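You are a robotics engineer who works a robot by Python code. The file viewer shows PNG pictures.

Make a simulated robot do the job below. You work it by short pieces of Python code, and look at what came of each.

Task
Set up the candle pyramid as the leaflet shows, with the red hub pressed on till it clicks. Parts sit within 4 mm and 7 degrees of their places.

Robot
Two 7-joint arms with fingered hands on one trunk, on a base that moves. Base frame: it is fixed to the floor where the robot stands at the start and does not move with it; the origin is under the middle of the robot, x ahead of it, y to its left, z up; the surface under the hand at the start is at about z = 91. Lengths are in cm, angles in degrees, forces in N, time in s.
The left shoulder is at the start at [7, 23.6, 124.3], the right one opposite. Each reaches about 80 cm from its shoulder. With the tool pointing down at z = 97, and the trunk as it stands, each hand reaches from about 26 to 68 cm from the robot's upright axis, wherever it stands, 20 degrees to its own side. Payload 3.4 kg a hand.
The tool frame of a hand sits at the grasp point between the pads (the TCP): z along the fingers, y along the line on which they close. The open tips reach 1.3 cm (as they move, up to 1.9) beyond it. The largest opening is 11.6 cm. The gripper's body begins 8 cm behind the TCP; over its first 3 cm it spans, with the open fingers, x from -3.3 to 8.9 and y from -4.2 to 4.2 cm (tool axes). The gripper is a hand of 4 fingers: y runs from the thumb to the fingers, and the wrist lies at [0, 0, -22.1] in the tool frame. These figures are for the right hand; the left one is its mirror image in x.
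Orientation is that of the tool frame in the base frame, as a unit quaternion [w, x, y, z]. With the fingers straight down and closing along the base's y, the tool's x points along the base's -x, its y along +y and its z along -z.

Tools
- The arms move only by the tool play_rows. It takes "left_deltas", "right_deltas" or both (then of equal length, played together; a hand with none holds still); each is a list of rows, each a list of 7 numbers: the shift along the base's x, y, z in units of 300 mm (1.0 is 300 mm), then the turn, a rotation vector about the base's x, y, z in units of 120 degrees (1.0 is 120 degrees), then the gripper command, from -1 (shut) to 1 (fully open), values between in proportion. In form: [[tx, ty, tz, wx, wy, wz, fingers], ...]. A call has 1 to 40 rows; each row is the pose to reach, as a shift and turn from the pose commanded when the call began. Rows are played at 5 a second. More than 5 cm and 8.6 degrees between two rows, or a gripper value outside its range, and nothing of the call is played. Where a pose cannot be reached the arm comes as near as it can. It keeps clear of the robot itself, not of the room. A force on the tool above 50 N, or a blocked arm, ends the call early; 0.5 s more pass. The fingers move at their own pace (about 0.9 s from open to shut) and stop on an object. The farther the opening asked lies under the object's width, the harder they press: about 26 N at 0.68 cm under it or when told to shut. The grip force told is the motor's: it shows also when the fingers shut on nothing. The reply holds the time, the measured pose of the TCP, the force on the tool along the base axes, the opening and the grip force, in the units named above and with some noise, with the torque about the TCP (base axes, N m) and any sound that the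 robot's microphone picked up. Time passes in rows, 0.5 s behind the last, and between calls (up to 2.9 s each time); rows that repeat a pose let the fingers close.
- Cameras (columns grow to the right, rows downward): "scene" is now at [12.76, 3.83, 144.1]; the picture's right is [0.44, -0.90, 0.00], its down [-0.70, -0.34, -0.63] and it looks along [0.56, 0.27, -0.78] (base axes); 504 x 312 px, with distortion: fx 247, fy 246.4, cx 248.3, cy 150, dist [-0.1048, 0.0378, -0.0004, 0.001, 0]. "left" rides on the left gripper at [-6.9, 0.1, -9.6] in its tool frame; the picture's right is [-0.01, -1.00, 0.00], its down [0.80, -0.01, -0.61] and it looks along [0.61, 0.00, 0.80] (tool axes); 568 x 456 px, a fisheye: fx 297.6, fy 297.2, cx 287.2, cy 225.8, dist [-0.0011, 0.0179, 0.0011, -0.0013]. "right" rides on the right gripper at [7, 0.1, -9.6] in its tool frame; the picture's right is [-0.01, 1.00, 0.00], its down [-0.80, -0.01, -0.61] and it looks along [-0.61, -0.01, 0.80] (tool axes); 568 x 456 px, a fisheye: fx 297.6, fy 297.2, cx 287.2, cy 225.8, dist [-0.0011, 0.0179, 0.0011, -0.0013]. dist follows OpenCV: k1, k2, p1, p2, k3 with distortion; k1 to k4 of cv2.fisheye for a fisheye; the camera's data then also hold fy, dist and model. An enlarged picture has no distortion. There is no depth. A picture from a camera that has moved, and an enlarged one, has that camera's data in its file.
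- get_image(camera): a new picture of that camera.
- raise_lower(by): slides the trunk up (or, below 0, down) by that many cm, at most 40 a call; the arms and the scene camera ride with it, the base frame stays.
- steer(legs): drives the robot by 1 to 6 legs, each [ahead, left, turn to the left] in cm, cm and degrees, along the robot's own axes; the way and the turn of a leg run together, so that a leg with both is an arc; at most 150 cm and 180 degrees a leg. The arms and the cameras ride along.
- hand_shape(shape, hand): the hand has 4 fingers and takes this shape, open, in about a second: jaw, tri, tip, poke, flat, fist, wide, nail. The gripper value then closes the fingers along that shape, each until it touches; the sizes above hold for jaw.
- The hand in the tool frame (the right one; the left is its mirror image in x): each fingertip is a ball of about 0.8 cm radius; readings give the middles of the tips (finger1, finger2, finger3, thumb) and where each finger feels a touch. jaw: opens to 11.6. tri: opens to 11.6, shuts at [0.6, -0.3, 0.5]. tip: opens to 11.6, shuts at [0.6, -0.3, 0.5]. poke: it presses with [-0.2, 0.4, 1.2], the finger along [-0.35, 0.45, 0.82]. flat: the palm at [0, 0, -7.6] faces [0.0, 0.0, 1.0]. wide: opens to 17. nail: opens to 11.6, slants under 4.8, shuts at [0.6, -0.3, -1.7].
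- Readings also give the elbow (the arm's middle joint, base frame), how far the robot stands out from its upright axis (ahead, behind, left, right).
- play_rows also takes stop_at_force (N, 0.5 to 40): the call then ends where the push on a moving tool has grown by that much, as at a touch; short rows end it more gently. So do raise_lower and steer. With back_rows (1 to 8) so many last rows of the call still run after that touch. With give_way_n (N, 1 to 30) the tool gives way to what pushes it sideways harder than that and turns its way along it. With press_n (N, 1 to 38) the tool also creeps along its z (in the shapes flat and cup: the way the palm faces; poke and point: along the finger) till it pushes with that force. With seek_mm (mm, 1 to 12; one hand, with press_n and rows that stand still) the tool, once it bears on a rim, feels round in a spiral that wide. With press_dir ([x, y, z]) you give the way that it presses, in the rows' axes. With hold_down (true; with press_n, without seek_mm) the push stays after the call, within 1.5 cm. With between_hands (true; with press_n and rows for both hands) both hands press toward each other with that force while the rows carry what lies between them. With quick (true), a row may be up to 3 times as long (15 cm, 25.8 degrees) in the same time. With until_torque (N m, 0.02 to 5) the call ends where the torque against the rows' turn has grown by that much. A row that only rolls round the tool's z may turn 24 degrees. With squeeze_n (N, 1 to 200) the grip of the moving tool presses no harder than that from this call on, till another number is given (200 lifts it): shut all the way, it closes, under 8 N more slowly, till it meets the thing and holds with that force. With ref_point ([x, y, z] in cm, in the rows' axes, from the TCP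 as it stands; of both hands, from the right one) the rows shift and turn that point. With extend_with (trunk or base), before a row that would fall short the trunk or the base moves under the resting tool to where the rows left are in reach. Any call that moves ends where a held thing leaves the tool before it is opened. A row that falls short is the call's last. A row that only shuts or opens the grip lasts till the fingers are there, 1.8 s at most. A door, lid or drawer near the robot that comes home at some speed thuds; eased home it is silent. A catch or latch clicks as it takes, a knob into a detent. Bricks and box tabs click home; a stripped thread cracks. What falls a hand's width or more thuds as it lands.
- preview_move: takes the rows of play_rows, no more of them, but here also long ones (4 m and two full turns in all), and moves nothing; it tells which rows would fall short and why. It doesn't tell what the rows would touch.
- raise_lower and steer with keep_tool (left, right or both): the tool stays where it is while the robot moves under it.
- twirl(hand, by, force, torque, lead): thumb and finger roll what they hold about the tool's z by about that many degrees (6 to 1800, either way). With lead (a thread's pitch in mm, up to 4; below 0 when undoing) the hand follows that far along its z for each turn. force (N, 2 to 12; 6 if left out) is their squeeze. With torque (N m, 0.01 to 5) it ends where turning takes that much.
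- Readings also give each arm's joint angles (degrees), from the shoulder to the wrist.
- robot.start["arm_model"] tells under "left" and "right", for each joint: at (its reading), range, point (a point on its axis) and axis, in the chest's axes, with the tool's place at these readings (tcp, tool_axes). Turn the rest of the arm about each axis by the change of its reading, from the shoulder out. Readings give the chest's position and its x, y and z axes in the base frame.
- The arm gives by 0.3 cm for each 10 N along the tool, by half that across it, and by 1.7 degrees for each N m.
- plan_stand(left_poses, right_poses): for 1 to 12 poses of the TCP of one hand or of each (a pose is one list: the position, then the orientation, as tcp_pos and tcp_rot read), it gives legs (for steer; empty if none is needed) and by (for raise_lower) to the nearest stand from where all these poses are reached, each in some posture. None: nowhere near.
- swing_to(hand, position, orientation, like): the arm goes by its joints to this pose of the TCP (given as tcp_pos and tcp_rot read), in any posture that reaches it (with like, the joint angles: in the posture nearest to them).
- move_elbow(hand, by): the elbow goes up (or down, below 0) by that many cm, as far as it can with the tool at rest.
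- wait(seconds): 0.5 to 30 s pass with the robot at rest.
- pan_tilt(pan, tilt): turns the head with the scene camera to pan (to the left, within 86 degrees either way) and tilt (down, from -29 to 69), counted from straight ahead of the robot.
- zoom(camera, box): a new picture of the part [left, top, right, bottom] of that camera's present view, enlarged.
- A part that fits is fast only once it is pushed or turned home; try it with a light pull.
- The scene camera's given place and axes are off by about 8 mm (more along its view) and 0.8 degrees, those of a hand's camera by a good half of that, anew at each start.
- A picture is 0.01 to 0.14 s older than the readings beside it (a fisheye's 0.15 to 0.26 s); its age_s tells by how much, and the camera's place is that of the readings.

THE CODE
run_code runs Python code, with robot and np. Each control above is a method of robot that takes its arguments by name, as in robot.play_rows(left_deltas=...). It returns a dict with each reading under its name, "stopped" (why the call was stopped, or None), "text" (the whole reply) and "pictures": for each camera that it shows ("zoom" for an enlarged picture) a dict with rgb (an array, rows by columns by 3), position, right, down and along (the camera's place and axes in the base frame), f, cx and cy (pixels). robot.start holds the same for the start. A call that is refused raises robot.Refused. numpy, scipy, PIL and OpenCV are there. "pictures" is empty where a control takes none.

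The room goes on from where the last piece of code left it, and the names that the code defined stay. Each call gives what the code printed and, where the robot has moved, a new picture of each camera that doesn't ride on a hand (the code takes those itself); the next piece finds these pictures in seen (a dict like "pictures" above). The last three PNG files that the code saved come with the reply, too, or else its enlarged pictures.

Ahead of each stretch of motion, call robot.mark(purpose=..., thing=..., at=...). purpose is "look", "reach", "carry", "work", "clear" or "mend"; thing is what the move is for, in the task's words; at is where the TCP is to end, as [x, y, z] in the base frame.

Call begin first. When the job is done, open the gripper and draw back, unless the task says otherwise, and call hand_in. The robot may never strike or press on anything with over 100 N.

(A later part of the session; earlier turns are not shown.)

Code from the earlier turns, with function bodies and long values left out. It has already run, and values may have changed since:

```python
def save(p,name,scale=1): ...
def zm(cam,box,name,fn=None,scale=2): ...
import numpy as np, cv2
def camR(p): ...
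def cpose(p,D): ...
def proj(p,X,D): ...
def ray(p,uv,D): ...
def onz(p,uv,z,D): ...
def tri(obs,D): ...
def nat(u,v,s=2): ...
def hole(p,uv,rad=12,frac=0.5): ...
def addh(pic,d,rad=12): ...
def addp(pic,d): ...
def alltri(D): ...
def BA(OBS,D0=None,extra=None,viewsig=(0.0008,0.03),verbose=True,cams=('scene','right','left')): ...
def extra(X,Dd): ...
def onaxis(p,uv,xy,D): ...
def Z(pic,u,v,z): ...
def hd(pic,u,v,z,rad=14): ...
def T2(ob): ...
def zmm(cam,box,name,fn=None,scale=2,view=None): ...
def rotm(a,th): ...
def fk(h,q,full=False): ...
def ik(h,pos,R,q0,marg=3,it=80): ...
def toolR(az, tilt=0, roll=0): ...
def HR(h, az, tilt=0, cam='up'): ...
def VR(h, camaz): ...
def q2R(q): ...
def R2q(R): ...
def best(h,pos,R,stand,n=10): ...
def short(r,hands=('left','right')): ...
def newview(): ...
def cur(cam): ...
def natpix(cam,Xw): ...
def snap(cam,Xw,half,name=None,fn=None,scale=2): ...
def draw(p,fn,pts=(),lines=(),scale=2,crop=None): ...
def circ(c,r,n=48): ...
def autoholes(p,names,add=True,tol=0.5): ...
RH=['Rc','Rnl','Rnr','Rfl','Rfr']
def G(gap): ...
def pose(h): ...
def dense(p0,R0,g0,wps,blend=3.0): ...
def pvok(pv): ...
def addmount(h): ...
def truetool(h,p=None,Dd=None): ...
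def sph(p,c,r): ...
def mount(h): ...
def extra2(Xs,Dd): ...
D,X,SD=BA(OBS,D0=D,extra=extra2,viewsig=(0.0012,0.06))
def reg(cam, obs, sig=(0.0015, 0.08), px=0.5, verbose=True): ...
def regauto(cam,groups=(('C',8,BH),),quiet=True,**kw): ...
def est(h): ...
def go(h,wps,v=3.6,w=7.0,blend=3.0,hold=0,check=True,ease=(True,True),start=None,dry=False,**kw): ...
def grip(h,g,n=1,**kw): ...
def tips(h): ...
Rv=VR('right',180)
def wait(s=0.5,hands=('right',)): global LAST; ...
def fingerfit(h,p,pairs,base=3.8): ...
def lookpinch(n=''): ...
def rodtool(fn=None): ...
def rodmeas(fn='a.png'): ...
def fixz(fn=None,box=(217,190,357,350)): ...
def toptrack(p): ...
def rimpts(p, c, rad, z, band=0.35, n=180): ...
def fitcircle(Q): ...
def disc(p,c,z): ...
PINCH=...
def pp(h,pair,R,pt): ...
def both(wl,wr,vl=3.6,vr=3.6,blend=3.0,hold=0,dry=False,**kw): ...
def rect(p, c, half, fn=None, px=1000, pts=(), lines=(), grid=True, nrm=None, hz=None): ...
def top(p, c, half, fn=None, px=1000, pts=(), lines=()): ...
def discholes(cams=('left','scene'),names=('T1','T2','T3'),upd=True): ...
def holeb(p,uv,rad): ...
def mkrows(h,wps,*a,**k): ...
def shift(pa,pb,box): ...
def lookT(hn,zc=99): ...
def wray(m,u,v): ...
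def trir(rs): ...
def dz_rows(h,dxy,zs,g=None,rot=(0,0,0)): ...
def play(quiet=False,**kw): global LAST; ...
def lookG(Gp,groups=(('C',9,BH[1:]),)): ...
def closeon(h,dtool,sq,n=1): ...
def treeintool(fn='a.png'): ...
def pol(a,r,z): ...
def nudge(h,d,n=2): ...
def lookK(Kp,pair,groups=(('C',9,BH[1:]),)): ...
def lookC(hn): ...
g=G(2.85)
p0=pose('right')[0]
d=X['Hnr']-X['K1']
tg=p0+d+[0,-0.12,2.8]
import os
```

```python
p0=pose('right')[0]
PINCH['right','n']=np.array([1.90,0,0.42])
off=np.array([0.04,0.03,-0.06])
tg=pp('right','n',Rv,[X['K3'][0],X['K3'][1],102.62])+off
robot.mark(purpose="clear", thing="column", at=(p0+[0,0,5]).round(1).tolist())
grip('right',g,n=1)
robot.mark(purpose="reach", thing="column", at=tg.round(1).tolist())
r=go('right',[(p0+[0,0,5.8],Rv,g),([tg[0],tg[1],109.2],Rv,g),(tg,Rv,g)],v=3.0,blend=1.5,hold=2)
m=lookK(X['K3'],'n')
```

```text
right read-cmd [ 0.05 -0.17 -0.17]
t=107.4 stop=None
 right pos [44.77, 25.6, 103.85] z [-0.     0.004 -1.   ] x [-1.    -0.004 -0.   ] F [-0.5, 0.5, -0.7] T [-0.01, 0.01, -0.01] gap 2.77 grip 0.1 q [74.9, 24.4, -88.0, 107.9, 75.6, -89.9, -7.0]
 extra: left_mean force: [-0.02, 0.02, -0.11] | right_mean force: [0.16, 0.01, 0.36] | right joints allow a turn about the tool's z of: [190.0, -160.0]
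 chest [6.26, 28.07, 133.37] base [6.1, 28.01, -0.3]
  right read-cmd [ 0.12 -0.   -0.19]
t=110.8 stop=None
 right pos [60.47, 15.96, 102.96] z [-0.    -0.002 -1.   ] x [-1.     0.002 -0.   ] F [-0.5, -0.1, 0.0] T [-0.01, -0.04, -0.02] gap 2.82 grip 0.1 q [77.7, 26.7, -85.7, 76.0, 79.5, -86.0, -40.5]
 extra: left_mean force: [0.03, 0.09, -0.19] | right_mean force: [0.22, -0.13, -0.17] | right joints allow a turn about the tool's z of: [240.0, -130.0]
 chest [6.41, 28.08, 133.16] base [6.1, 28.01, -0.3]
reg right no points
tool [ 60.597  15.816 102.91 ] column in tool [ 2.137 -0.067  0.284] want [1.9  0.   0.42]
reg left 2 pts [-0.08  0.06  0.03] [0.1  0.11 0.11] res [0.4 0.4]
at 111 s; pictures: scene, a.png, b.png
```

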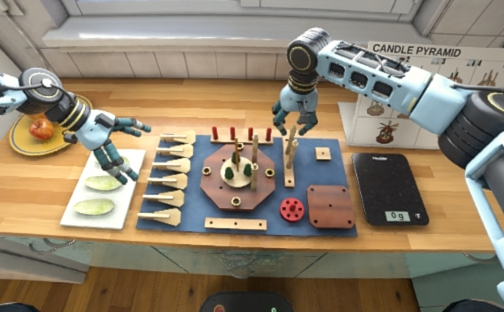

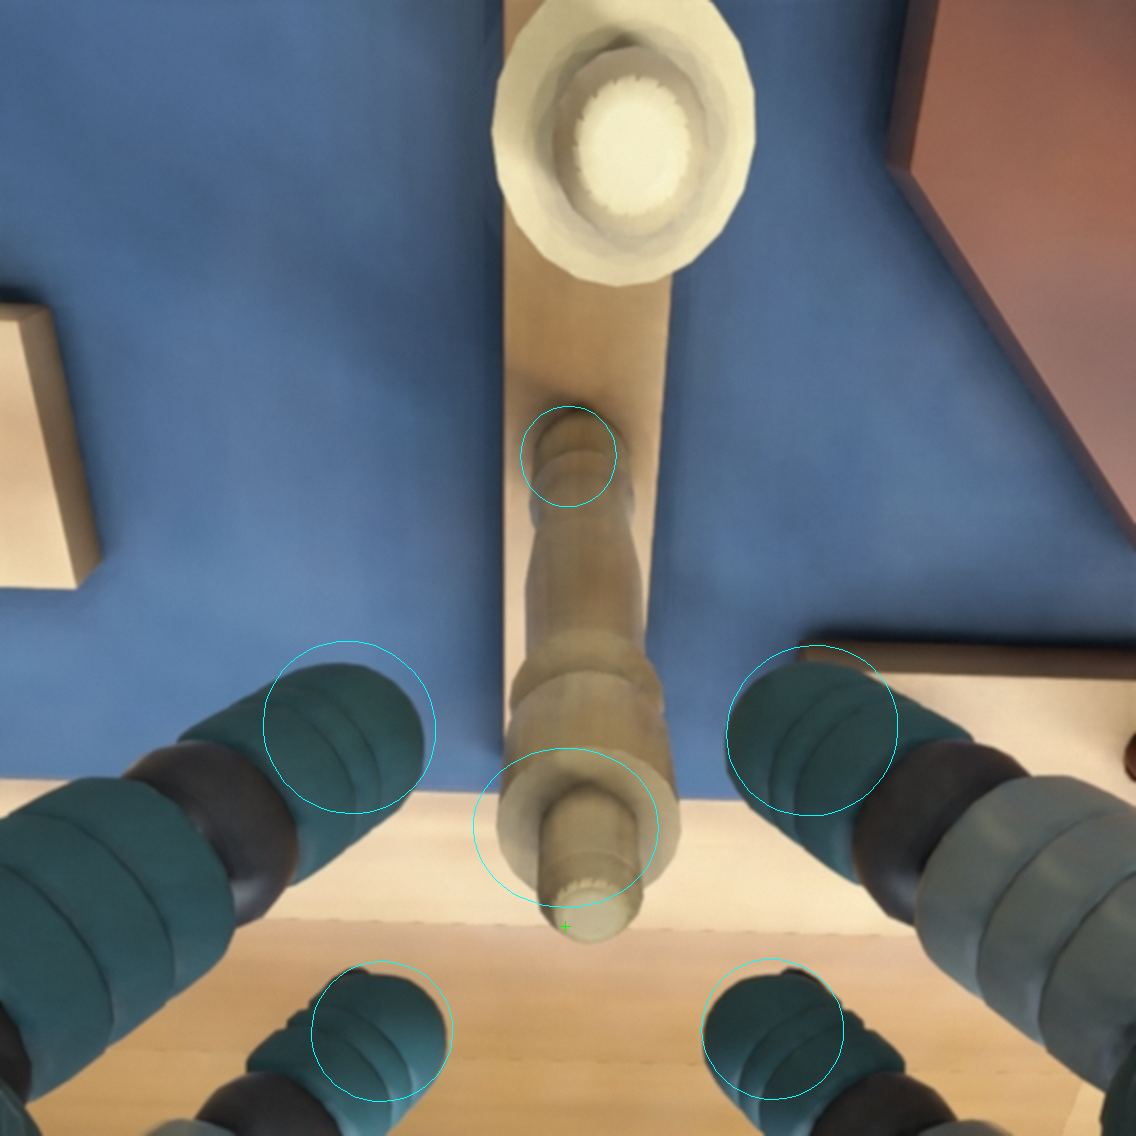

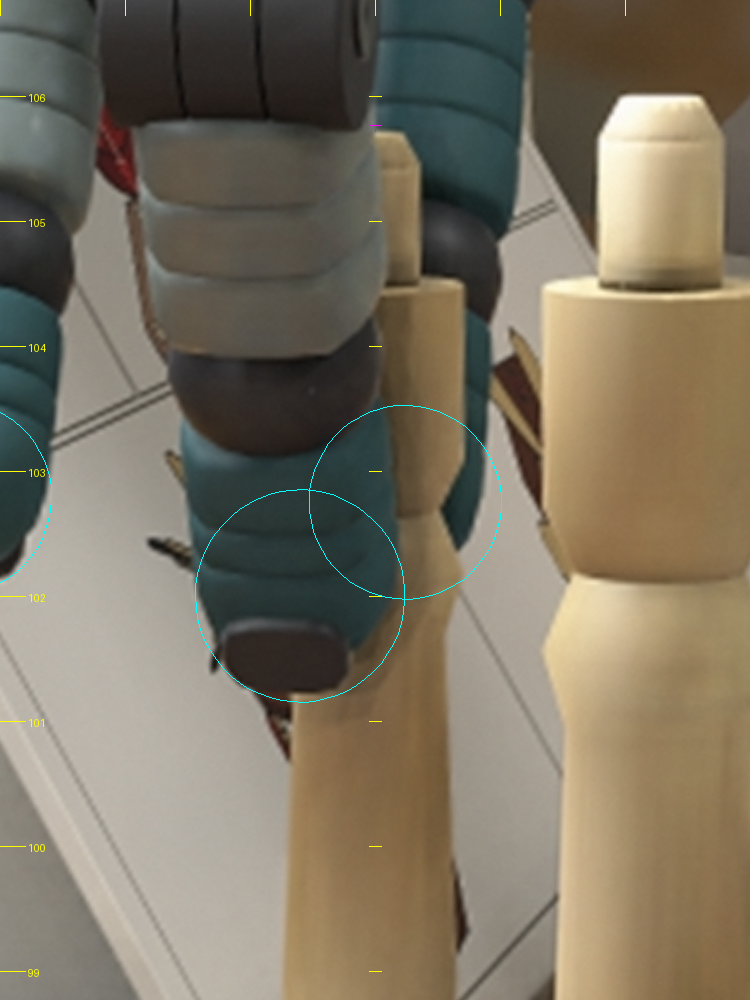

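```python
r=closeon('right',(0.2,0.08,0),2.5)
m=lookK(X['K3'],'n')
```

```text
right read-cmd [ 0.18 -0.13 -0.17]
t=112.3 stop=None
 right pos [60.33, 15.91, 102.98] z [-0.    -0.002 -1.   ] x [-1.     0.002 -0.   ] F [0.2, -0.1, -0.2] T [0.0, 0.01, 0.0] gap 0.73 grip 2.3 q [77.6, 26.8, -85.7, 76.5, 79.5, -86.0, -40.1]
 extra: right_touch: [[1.74, 0.71, 0.57], -, -, [1.87, -0.73, 0.44]] | right joints allow a turn about the tool's z of: [240.0, -130.0]
 chest [6.41, 28.08, 133.16] base [6.1, 28.01, -0.3]
[[1.93, 1.35, 0.49], [-1.92, 0.65, 0.52], [-1.87, -0.65, 0.48], [1.84, -1.48, 0.44]]
reg right no points
tool [ 60.363  15.903 102.903] column in tool [ 1.902 -0.154  0.282] want [1.9  0.   0.42]
reg left 2 pts [-0.07  0.05  0.03] [0.09 0.11 0.1 ] res [0.4 0.4]
at 112 s; pictures: scene, a.png, b.png
```

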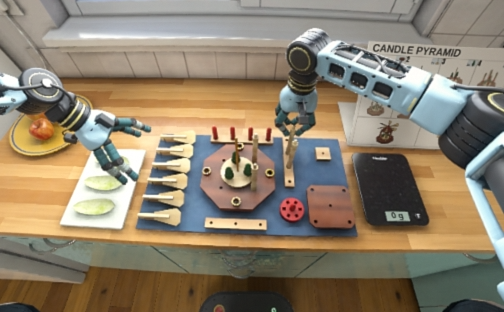

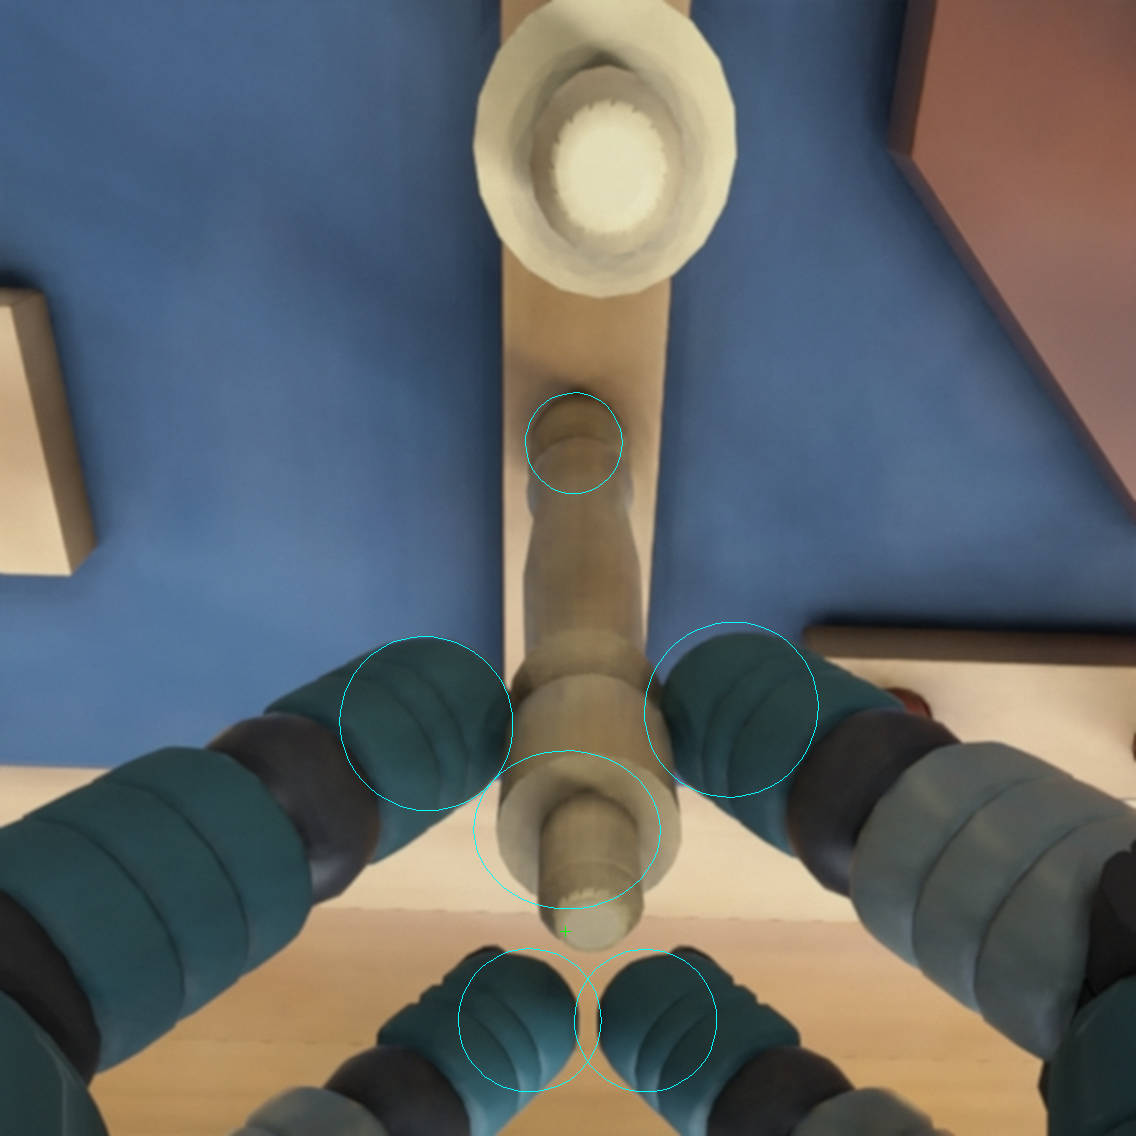

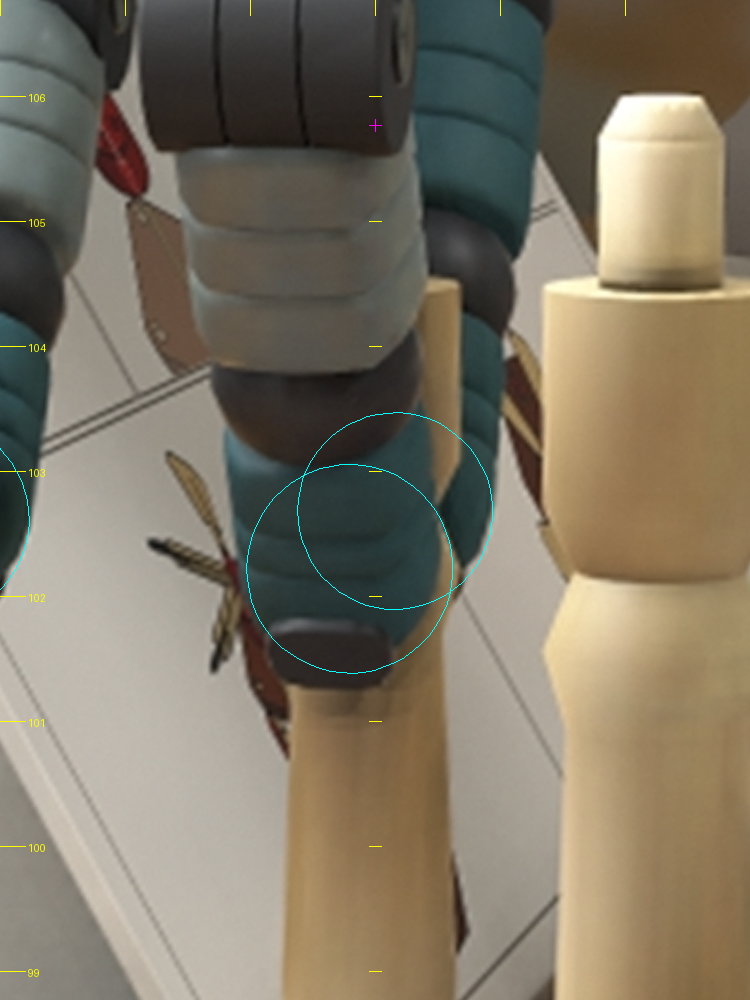

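```python
p0=pose('right')[0]; d=X['Hfl']-X['K3']; d[2]=0
tg=p0+d+[-0.15,-0.2,2.8]
robot.mark(purpose="carry", thing="column", at=(p0+d+[0,0,1.15]).round(1).tolist())
r=go('right',[(p0+[0,0,4.9],Rv,-1),(p0+[0,14.5,4.9],Rv,-1),(tg+[0,0,1.2],Rv,-1),(tg,Rv,-1)],v=2.8,blend=1.5,hold=2)
m=lookC('Hfl')
```

```text
right read-cmd [ 0.11 -0.01 -0.11]
t=115.2 stop=None
 right pos [57.17, 34.02, 105.88] z [-0.    -0.002 -1.   ] x [-1.     0.002 -0.   ] F [-0.1, 0.2, -1.0] T [-0.01, 0.0, 0.02] gap 0.69 grip 2.4 q [79.8, -2.6, -84.4, 59.5, 78.0, -89.8, -28.1]
 extra: left_mean force: [0.35, 0.14, 0.4] | right_mean force: [0.4, 0.6, -0.39] | right_touch: [[1.82, 0.62, 0.56], -, -, [1.94, -0.8, 0.5]] | right joints allow a turn about the tool's z of: [200.0, -140.0]
 chest [6.27, 28.1, 133.24] base [6.1, 28.01, -0.3]
reg left 2 pts [-0.07  0.06  0.03] [0.1  0.11 0.1 ] res [0.4 0.4]
reg scene 1 pts [ 0.03 -0.01  0.01] [-0.01 -0.02  0.  ] res [0.]
at 115 s; pictures: scene, a.png, b.png, c.png
```

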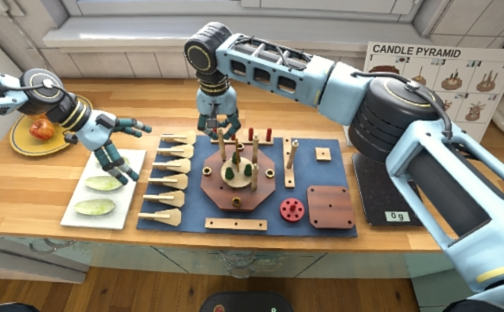

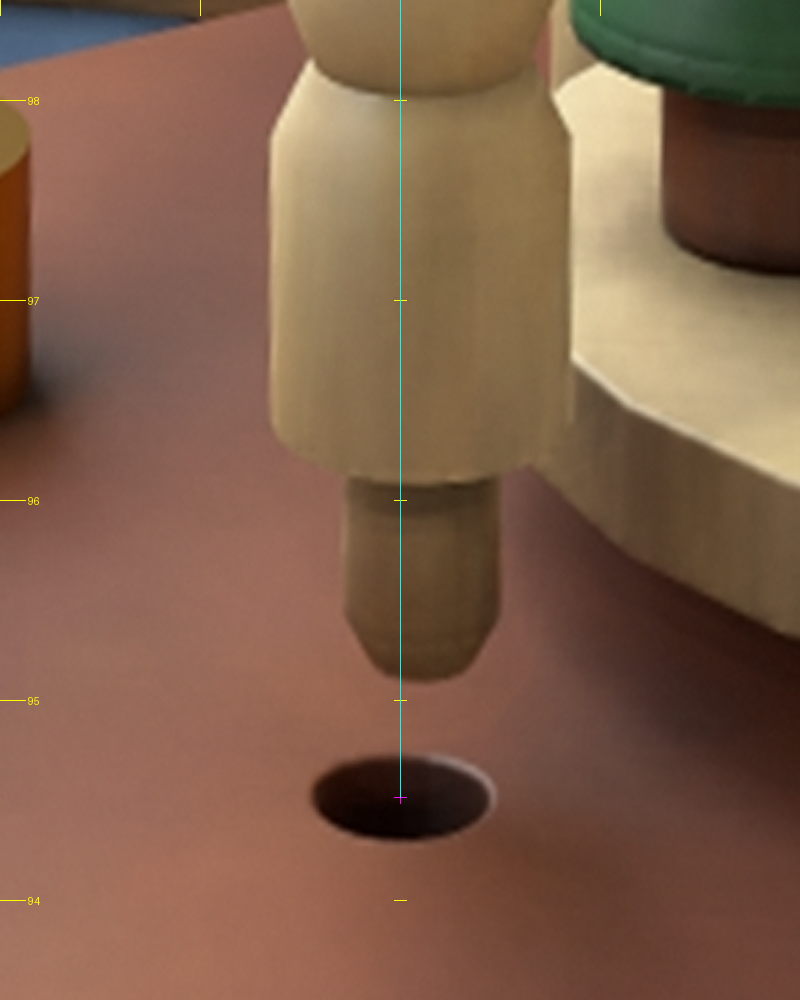

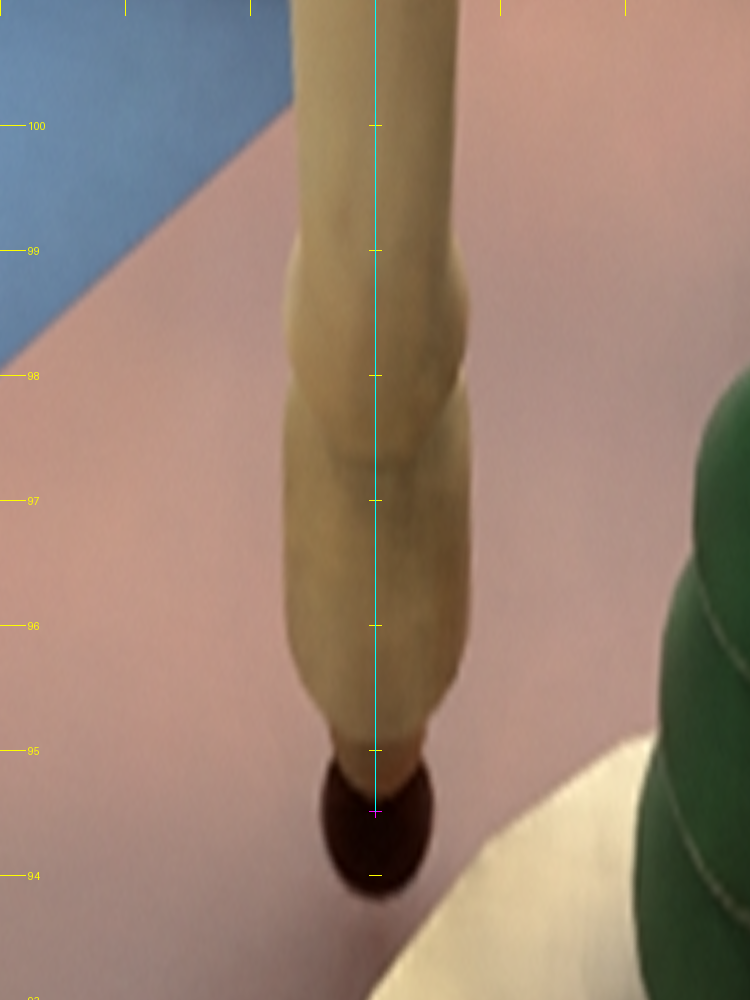

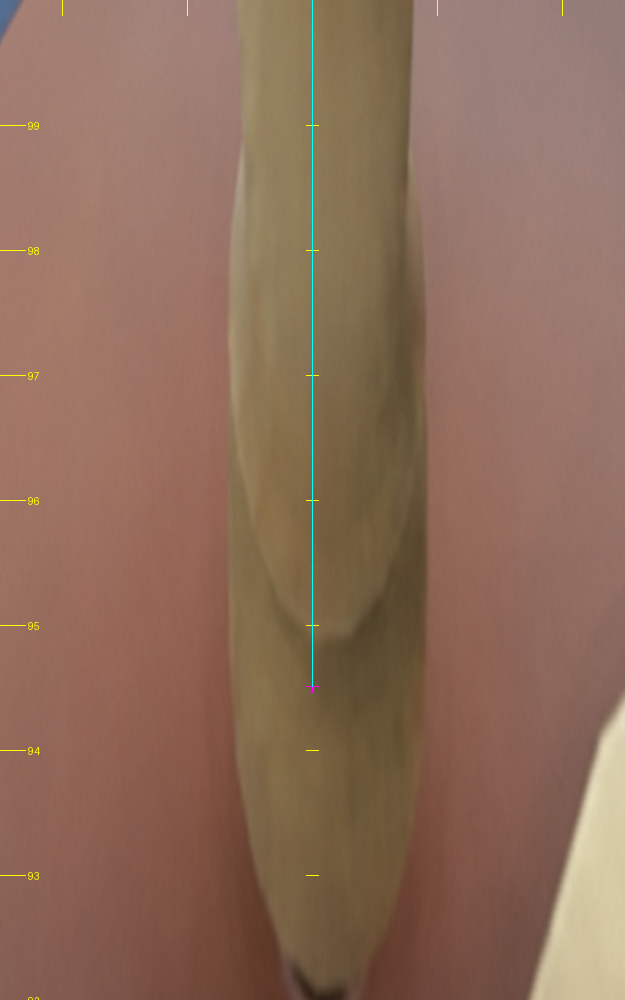

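```python
r=play(right_deltas=dz_rows('right',(0.09,0.0),[-0.3,-0.55,-0.9,-1.3,-1.7,-1.9,-1.9]))
m=lookC('Hfl'); os.remove('c.png')
```

```text
right read-cmd [ 0.05 -0.03 -0.18]
t=116.7 stop=None
 right pos [57.2, 34.0, 103.91] z [-0.002 -0.002 -1.   ] x [-1.     0.004  0.002] F [-0.1, 0.4, 1.1] T [0.0, 0.02, -0.02] gap 0.69 grip 2.1 q [79.2, -2.9, -87.2, 58.1, 78.9, -86.9, -28.7]
 extra: right_touch: [[1.8, 0.66, 0.47], -, -, [1.93, -0.85, 0.44]] | right joints allow a turn about the tool's z of: [200.0, -140.0]
 chest [6.25, 28.12, 133.27] base [6.1, 28.01, -0.3]
reg left 1 pts [-0.07  0.07 -0.  ] [0.11 0.11 0.02] res [0.1]
reg scene 1 pts [ 0.03 -0.01  0.01] [-0.01 -0.02  0.  ] res [0.]
at 117 s; pictures: scene, a.png, b.png
```

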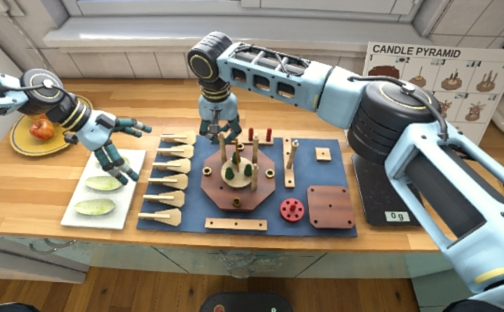

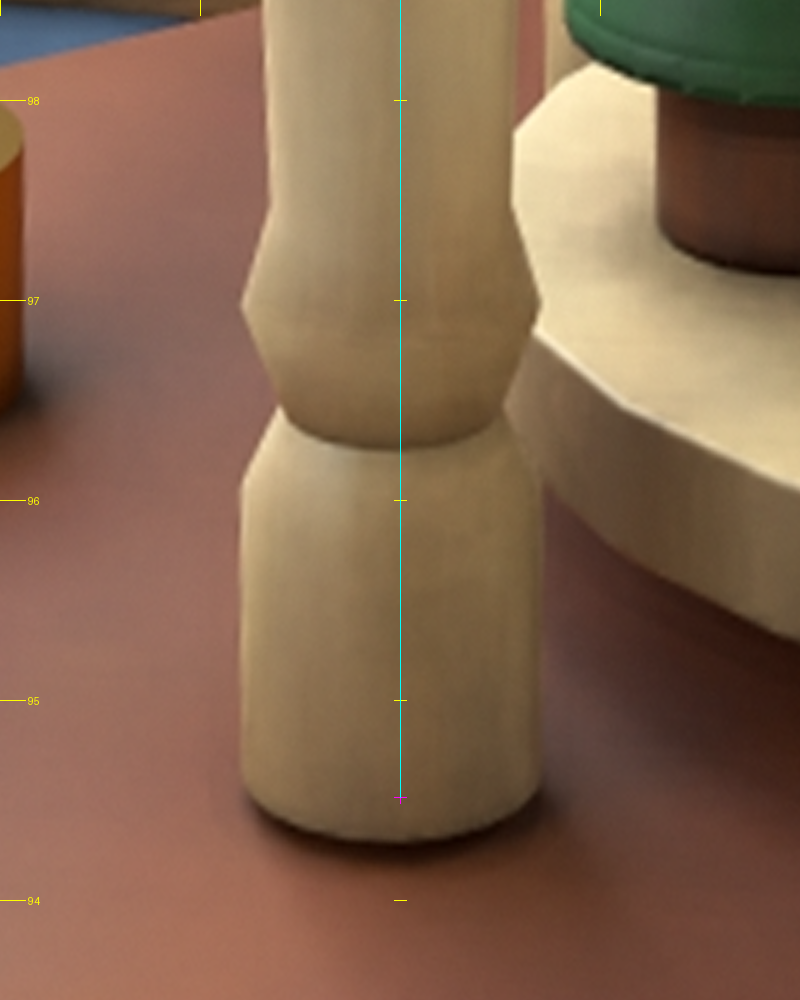

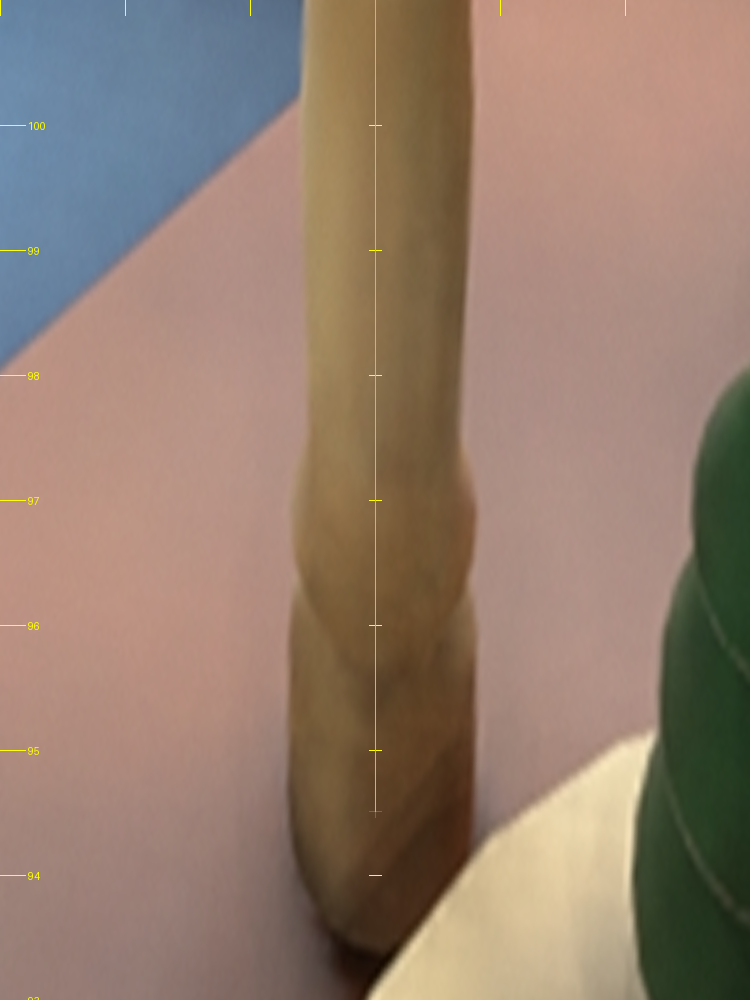

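```python
p0=pose('right')[0]
off=np.array([0.0,0.0,-0.06])
tg=pp('right','f',Rv,[X['K2'][0],X['K2'][1],102.62])+off
robot.mark(purpose="clear", thing="column", at=(p0+[0,0,5]).round(1).tolist())
grip('right',g,n=1)
robot.mark(purpose="reach", thing="column", at=tg.round(1).tolist())
r=go('right',[(p0+[0,0,5.8],Rv,g),([56.5,25,109.7],Rv,g),([tg[0],tg[1],109.0],Rv,g),(tg,Rv,g)],v=3.0,blend=1.5,hold=2)
def lookK2(Kp,pair):
    regauto('right',(('Rc',7,RH),('C',9,['Hnl']))); t,R=truetool('right')
    p=snap('right',Kp-[0,0,5],5,'tr'); draw(p,'a.png',pts=[Kp],lines=[circ([Kp[0],Kp[1],104.48],0.745),circ([Kp[0],Kp[1],93.35],0.745)]+[sph(p,c,0.8) for c in tips('right')])
    print('tool',t.round(3),'column in tool',(R.T@(np.array([Kp[0],Kp[1],102.62])-t)).round(3),'want',PINCH['right',pair])
    regauto('left',[('C',8,['Hnl'])]); p=snap('left',Kp-[0,0,3],4,'tl'); return rect(p,Kp-[0,0,3],3,'b.png',hz=4,pts=[Kp],lines=[sph(p,c,0.8) for c in tips('right')])
m=lookK2(X['K2'],'f')
```

```text
right read-cmd [ 0.05 -0.03 -0.2 ]
t=117.9 stop=None
 right pos [57.2, 34.0, 103.89] z [-0.    -0.002 -1.   ] x [-1.     0.004 -0.   ] F [-0.3, -0.2, -0.5] T [-0.01, -0.01, -0.02] gap 2.85 grip 0.0 q [79.1, -2.9, -87.2, 58.1, 78.9, -86.9, -28.7]
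 extra: left_mean force: [0.08, 0.2, -0.29] | right_mean force: [-0.05, 0.22, 0.16] | right joints allow a turn about the tool's z of: [200.0, -140.0]
 chest [6.25, 28.11, 133.27] base [6.1, 28.01, -0.3]
  right read-cmd [ 0.17 -0.14 -0.19]
t=121.0 stop=None
 right pos [52.09, 15.86, 102.99] z [-0.002 -0.    -1.   ] x [-1.    -0.004  0.002] F [-0.1, -0.2, 0.9] T [-0.01, 0.0, 0.01] gap 2.83 grip 0.2 q [75.0, 37.6, -85.8, 101.1, 77.2, -87.2, -26.9]
 extra: left_mean force: [0.19, -0.52, 0.1] | right_mean force: [0.12, 0.2, -0.48] | right joints allow a turn about the tool's z of: [200.0, -140.0]
 chest [6.29, 28.13, 133.19] base [6.1, 28.01, -0.3]
reg right 3 pts [-0.01  0.01 -0.08] [-0.03  0.14 -0.07] res [0.3 0.3 0.5]
tool [ 52.173  15.804 103.098] column in tool [-1.694  0.162  0.478] want [-1.89  0.    0.42]
reg left 1 pts [-0.07  0.06 -0.  ] [0.1  0.11 0.02] res [0.1]
at 121 s; pictures: scene, a.png, b.png
```

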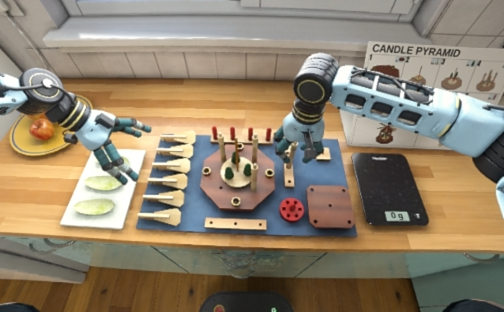

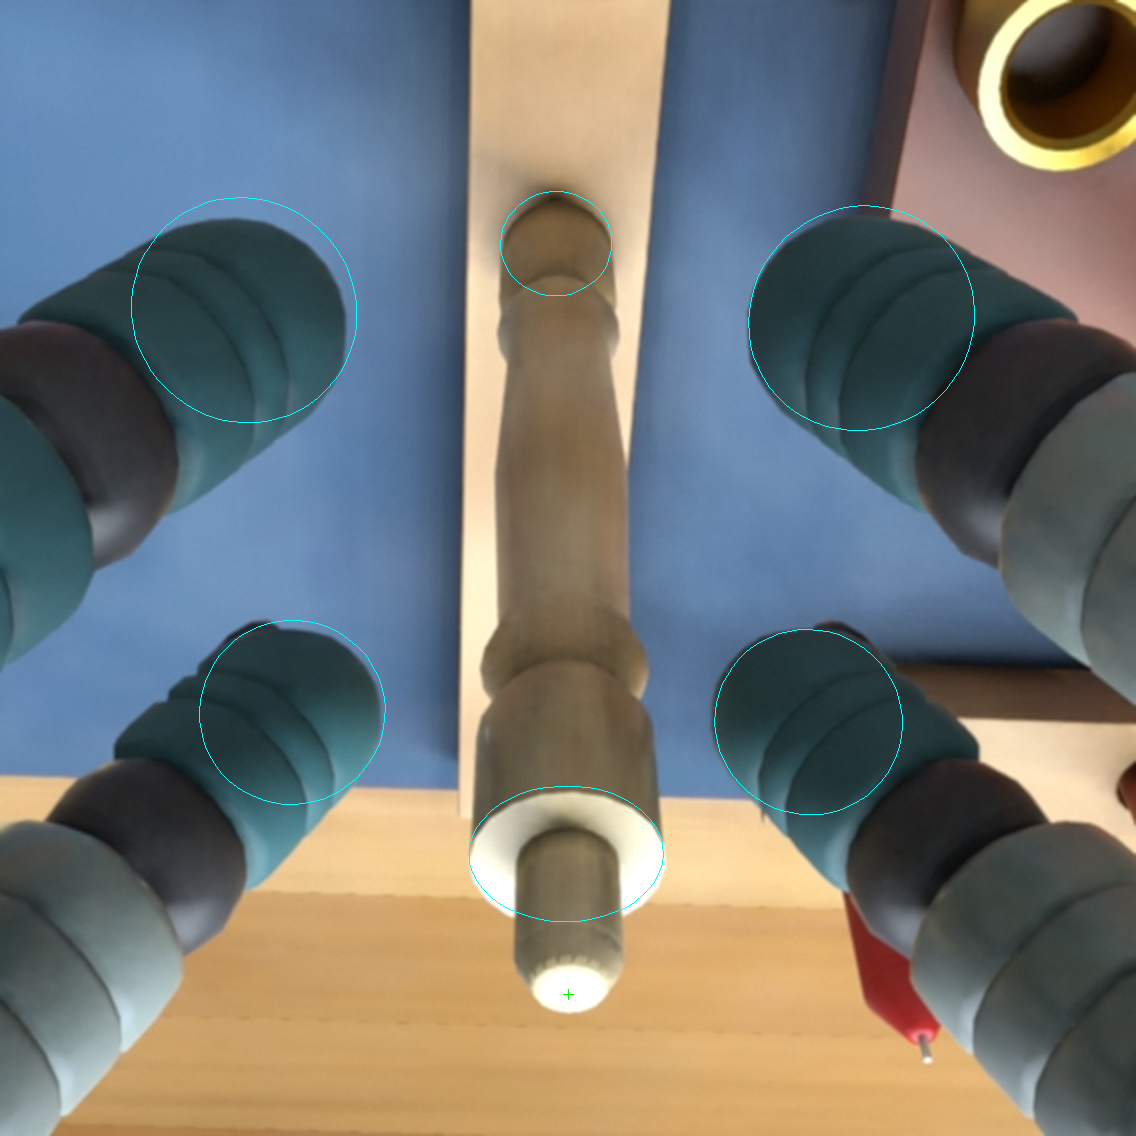

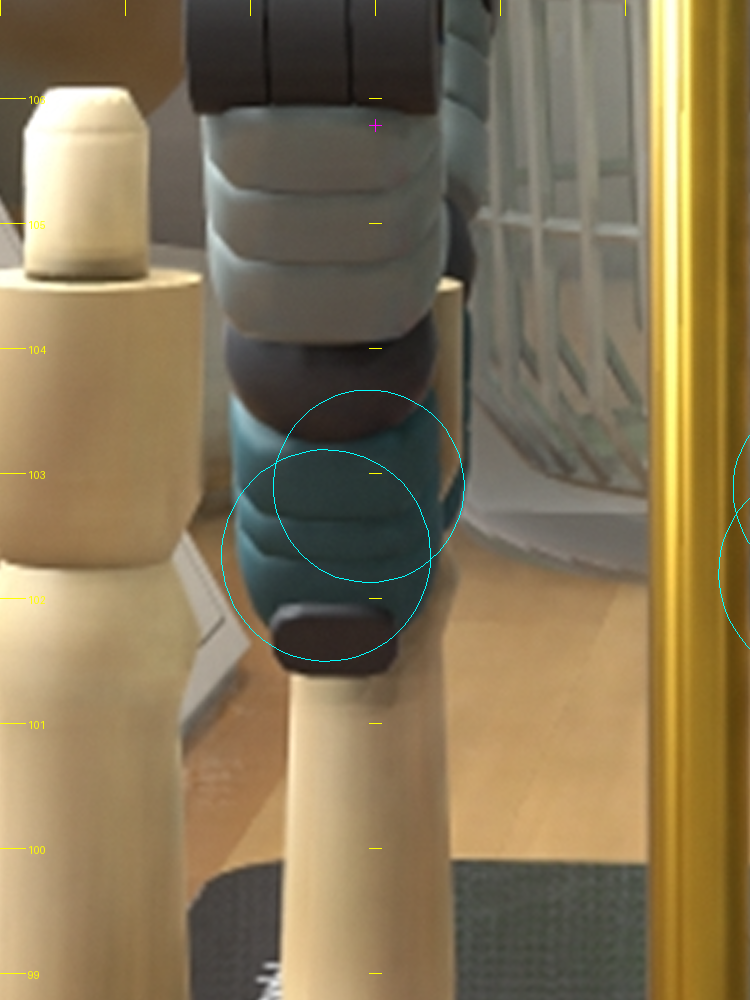

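```python
r=closeon('right',(0.13,0.13,0),2.5)
m=lookK2(X['K2'],'f'); os.remove('a.png')
```

```text
right read-cmd [ 0.15 -0.   -0.11]
t=122.8 stop=None
 right pos [51.94, 16.13, 103.07] z [ 0.  0. -1.] x [-1.    -0.004 -0.   ] F [0.4, 0.3, -0.6] T [0.03, -0.02, -0.03] gap 0.3 grip 1.9 q [74.9, 37.5, -85.8, 101.5, 77.1, -87.3, -26.4]
 extra: right_touch: [-, [-2.03, 0.67, 0.42], [-1.9, -0.68, 0.34], -] | right joints allow a turn about the tool's z of: [200.0, -140.0]
 chest [6.31, 28.14, 133.19] base [6.1, 28.01, -0.3]
[[1.87, 0.74, 0.51], [-1.91, 1.27, 0.49], [-1.85, -1.48, 0.45], [1.79, -0.61, 0.43]]
reg right 3 pts [ 0.02 -0.    0.01] [ 0.05 -0.   -0.06] res [0.1 0.2 0.1]
tool [ 51.98   15.98  103.048] column in tool [-1.886 -0.022  0.432] want [-1.89  0.    0.42]
reg left 1 pts [-0.07  0.06 -0.  ] [0.1  0.11 0.02] res [0.1]
at 123 s; pictures: scene, b.png
```

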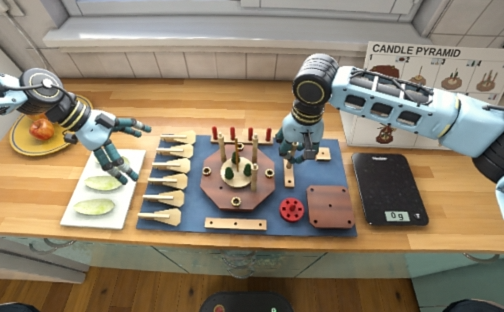

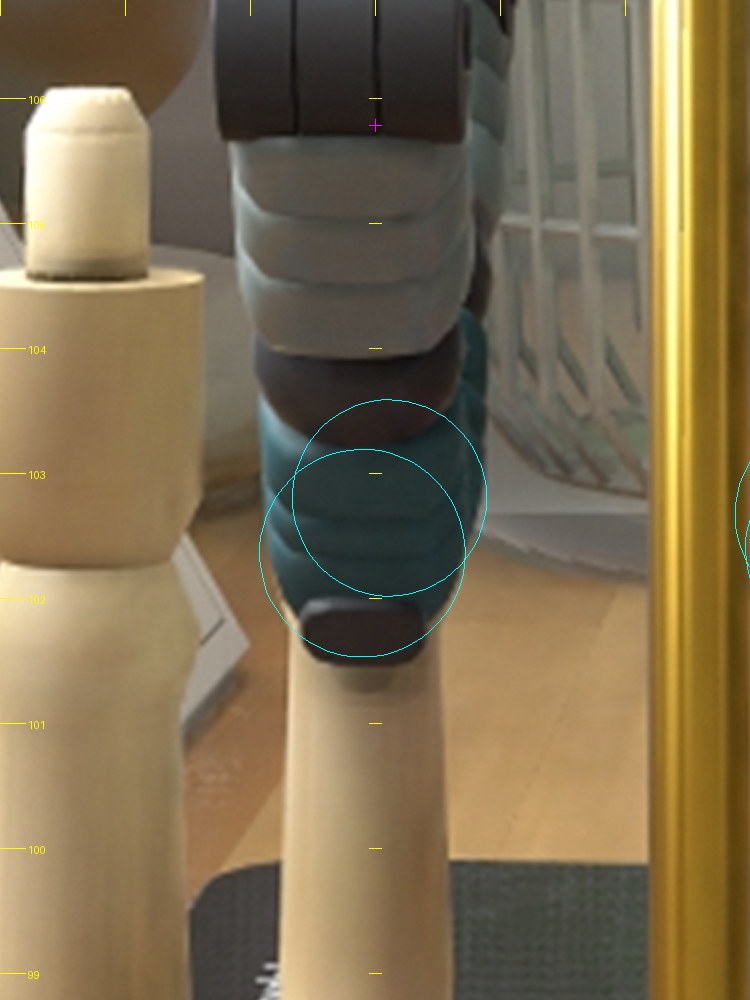

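```python
p0=pose('right')[0]; o=p0-np.array([X['K2'][0],X['K2'][1],0]); d=X['Hnl']-X['K2']; d[2]=0
tg=p0+d+[-0.05,-0.2,2.8]
robot.mark(purpose="carry", thing="column", at=(p0+d+[0,0,1.15]).round(1).tolist())
r=go('right',[(p0+[0,0,4.9],Rv,-1),(o+[43.3,22.0,4.9],Rv,-1),(o+[43.3,30.5,4.9],Rv,-1),(tg+[0,0,1.2],Rv,-1),(tg,Rv,-1)],v=2.8,blend=1.5,hold=2)
def lookC2(hn):
    regauto('left',[('C',8,['Hnl'])]); regauto('scene',[('Rc',7,RH)])
    c=np.array([X[hn][0],X[hn][1],96.0]); ax=[[X[hn],X[hn]+[0,0,12]]]
    p=snap('left',c,4,'tl'); ml=rect(p,c,2.0,'a.png',hz=2.5,pts=[X[hn]],lines=ax)
    p=snap('scene',c+[0,0,1],4,'ts'); ms=rect(p,c+[0,0,1],3,'b.png',hz=4,pts=[X[hn]],lines=ax)
    p=snap('right',c,4,'tr'); mr=rect(p,c,2.5,'c.png',hz=4,pts=[X[hn]],lines=ax)
    return ml,ms,mr
m=lookC2('Hnl')
```

```text
right read-cmd [ 0.11 -0.09 -0.19]
t=126.1 stop=None
 right pos [45.08, 34.35, 105.81] z [ 0.  0. -1.] x [-1.     0.002  0.   ] F [0.0, 0.2, 0.0] T [0.02, -0.01, -0.04] gap 0.26 grip 2.6 q [77.2, 6.4, -86.4, 93.0, 77.2, -92.7, -3.8]
 extra: left_mean force: [-0.07, 0.09, -0.47] | right_mean force: [0.31, 0.16, -0.26] | right_touch: [-, [-2.04, 0.71, 0.5], [-1.84, -0.68, 0.49], -] | right joints allow a turn about the tool's z of: [190.0, -160.0]
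 chest [6.32, 28.16, 133.17] base [6.1, 28.01, -0.3]
reg left 1 pts [-0.07  0.07 -0.  ] [0.1  0.11 0.02] res [0.1]
reg scene 5 pts [ 0.02 -0.01  0.02] [-0.01 -0.01  0.02] res [0.  0.2 0.  0.1 0.1]
at 126 s; pictures: scene, a.png, b.png, c.png
```

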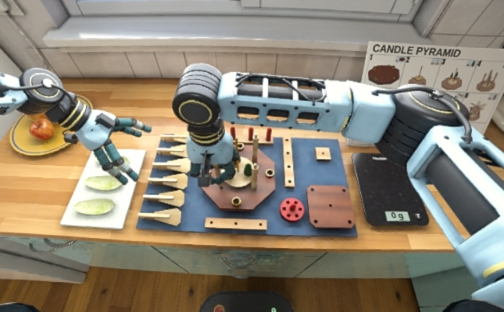

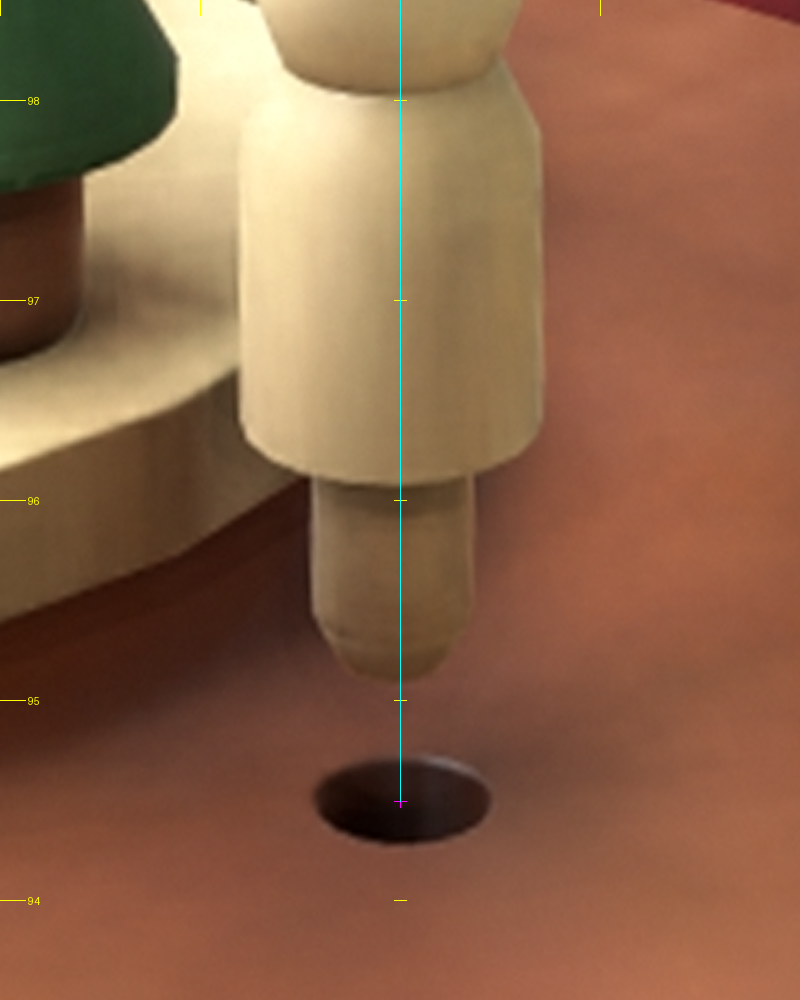

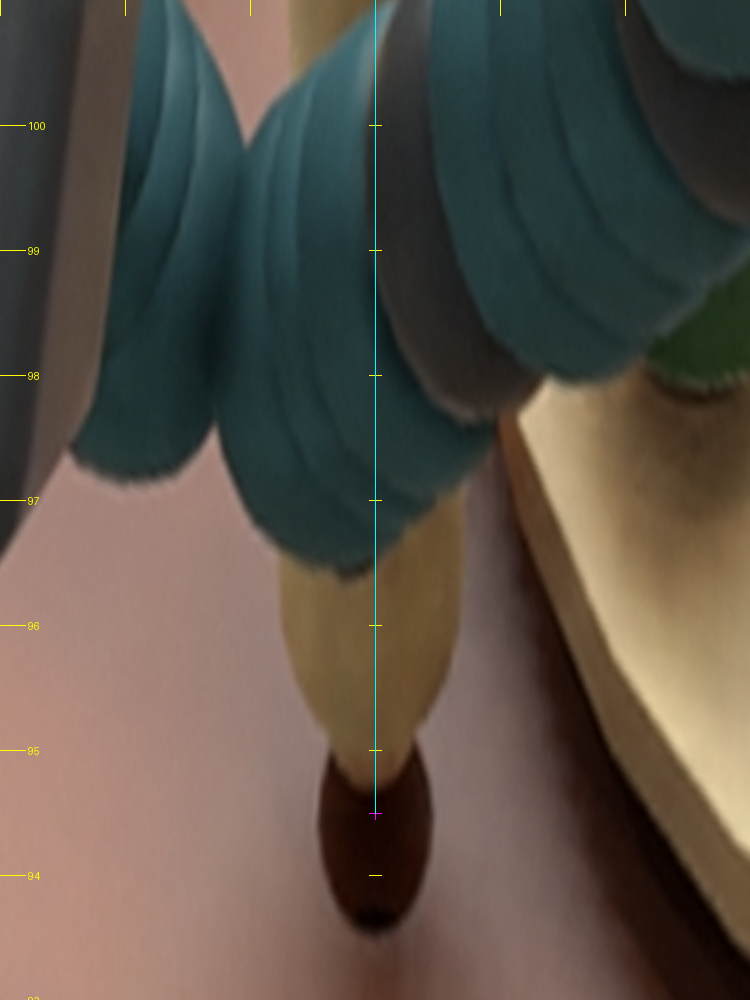

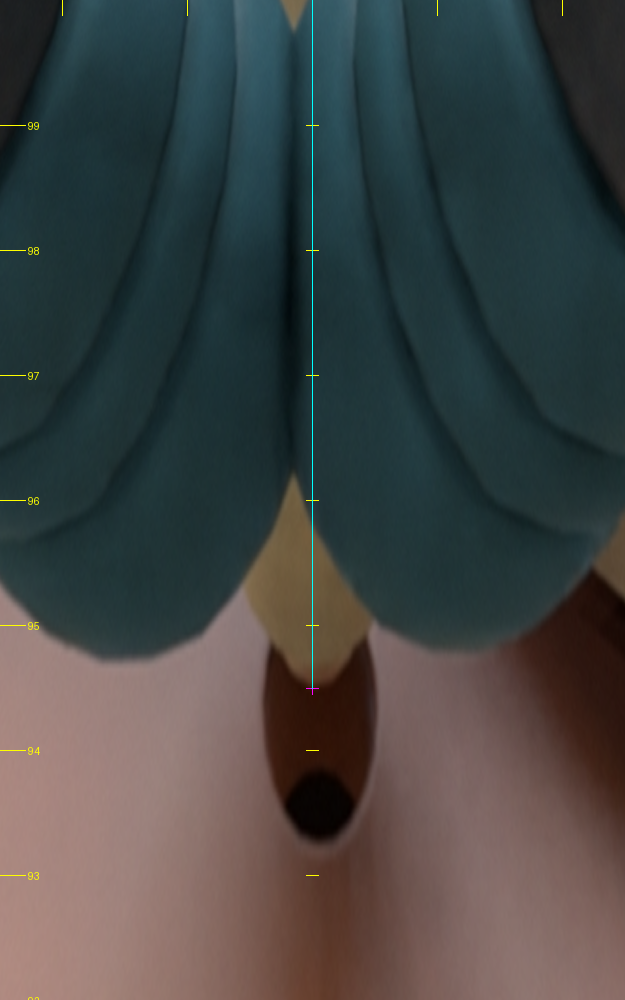

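```python
r=play(right_deltas=dz_rows('right',(-0.03,-0.02),[-0.3,-0.55,-0.9,-1.3,-1.7,-1.92,-1.92]))
m=lookC2('Hnl'); os.remove('c.png'); os.remove('b.png')
```

```text
right read-cmd [ 0.13  0.14 -0.12]
t=127.7 stop=None
 right pos [45.07, 34.56, 103.96] z [ 0.002 -0.    -1.   ] x [-1.     0.002 -0.002] F [-1.6, 1.0, 0.7] T [0.0, 0.0, -0.03] gap 0.26 grip 2.7 q [75.7, 6.5, -88.7, 92.5, 75.6, -90.2, -4.0]
 extra: right_touch: [-, [-1.98, 0.75, 0.43], [-1.91, -0.71, 0.45], -] | right joints allow a turn about the tool's z of: [190.0, -160.0]
 chest [6.36, 28.03, 133.5] base [6.1, 28.01, -0.3]
reg left no points
reg scene 5 pts [ 0.02 -0.02  0.02] [-0.02 -0.01  0.01] res [0.1 0.2 0.  0.1 0.1]
at 128 s; pictures: scene, a.png
```

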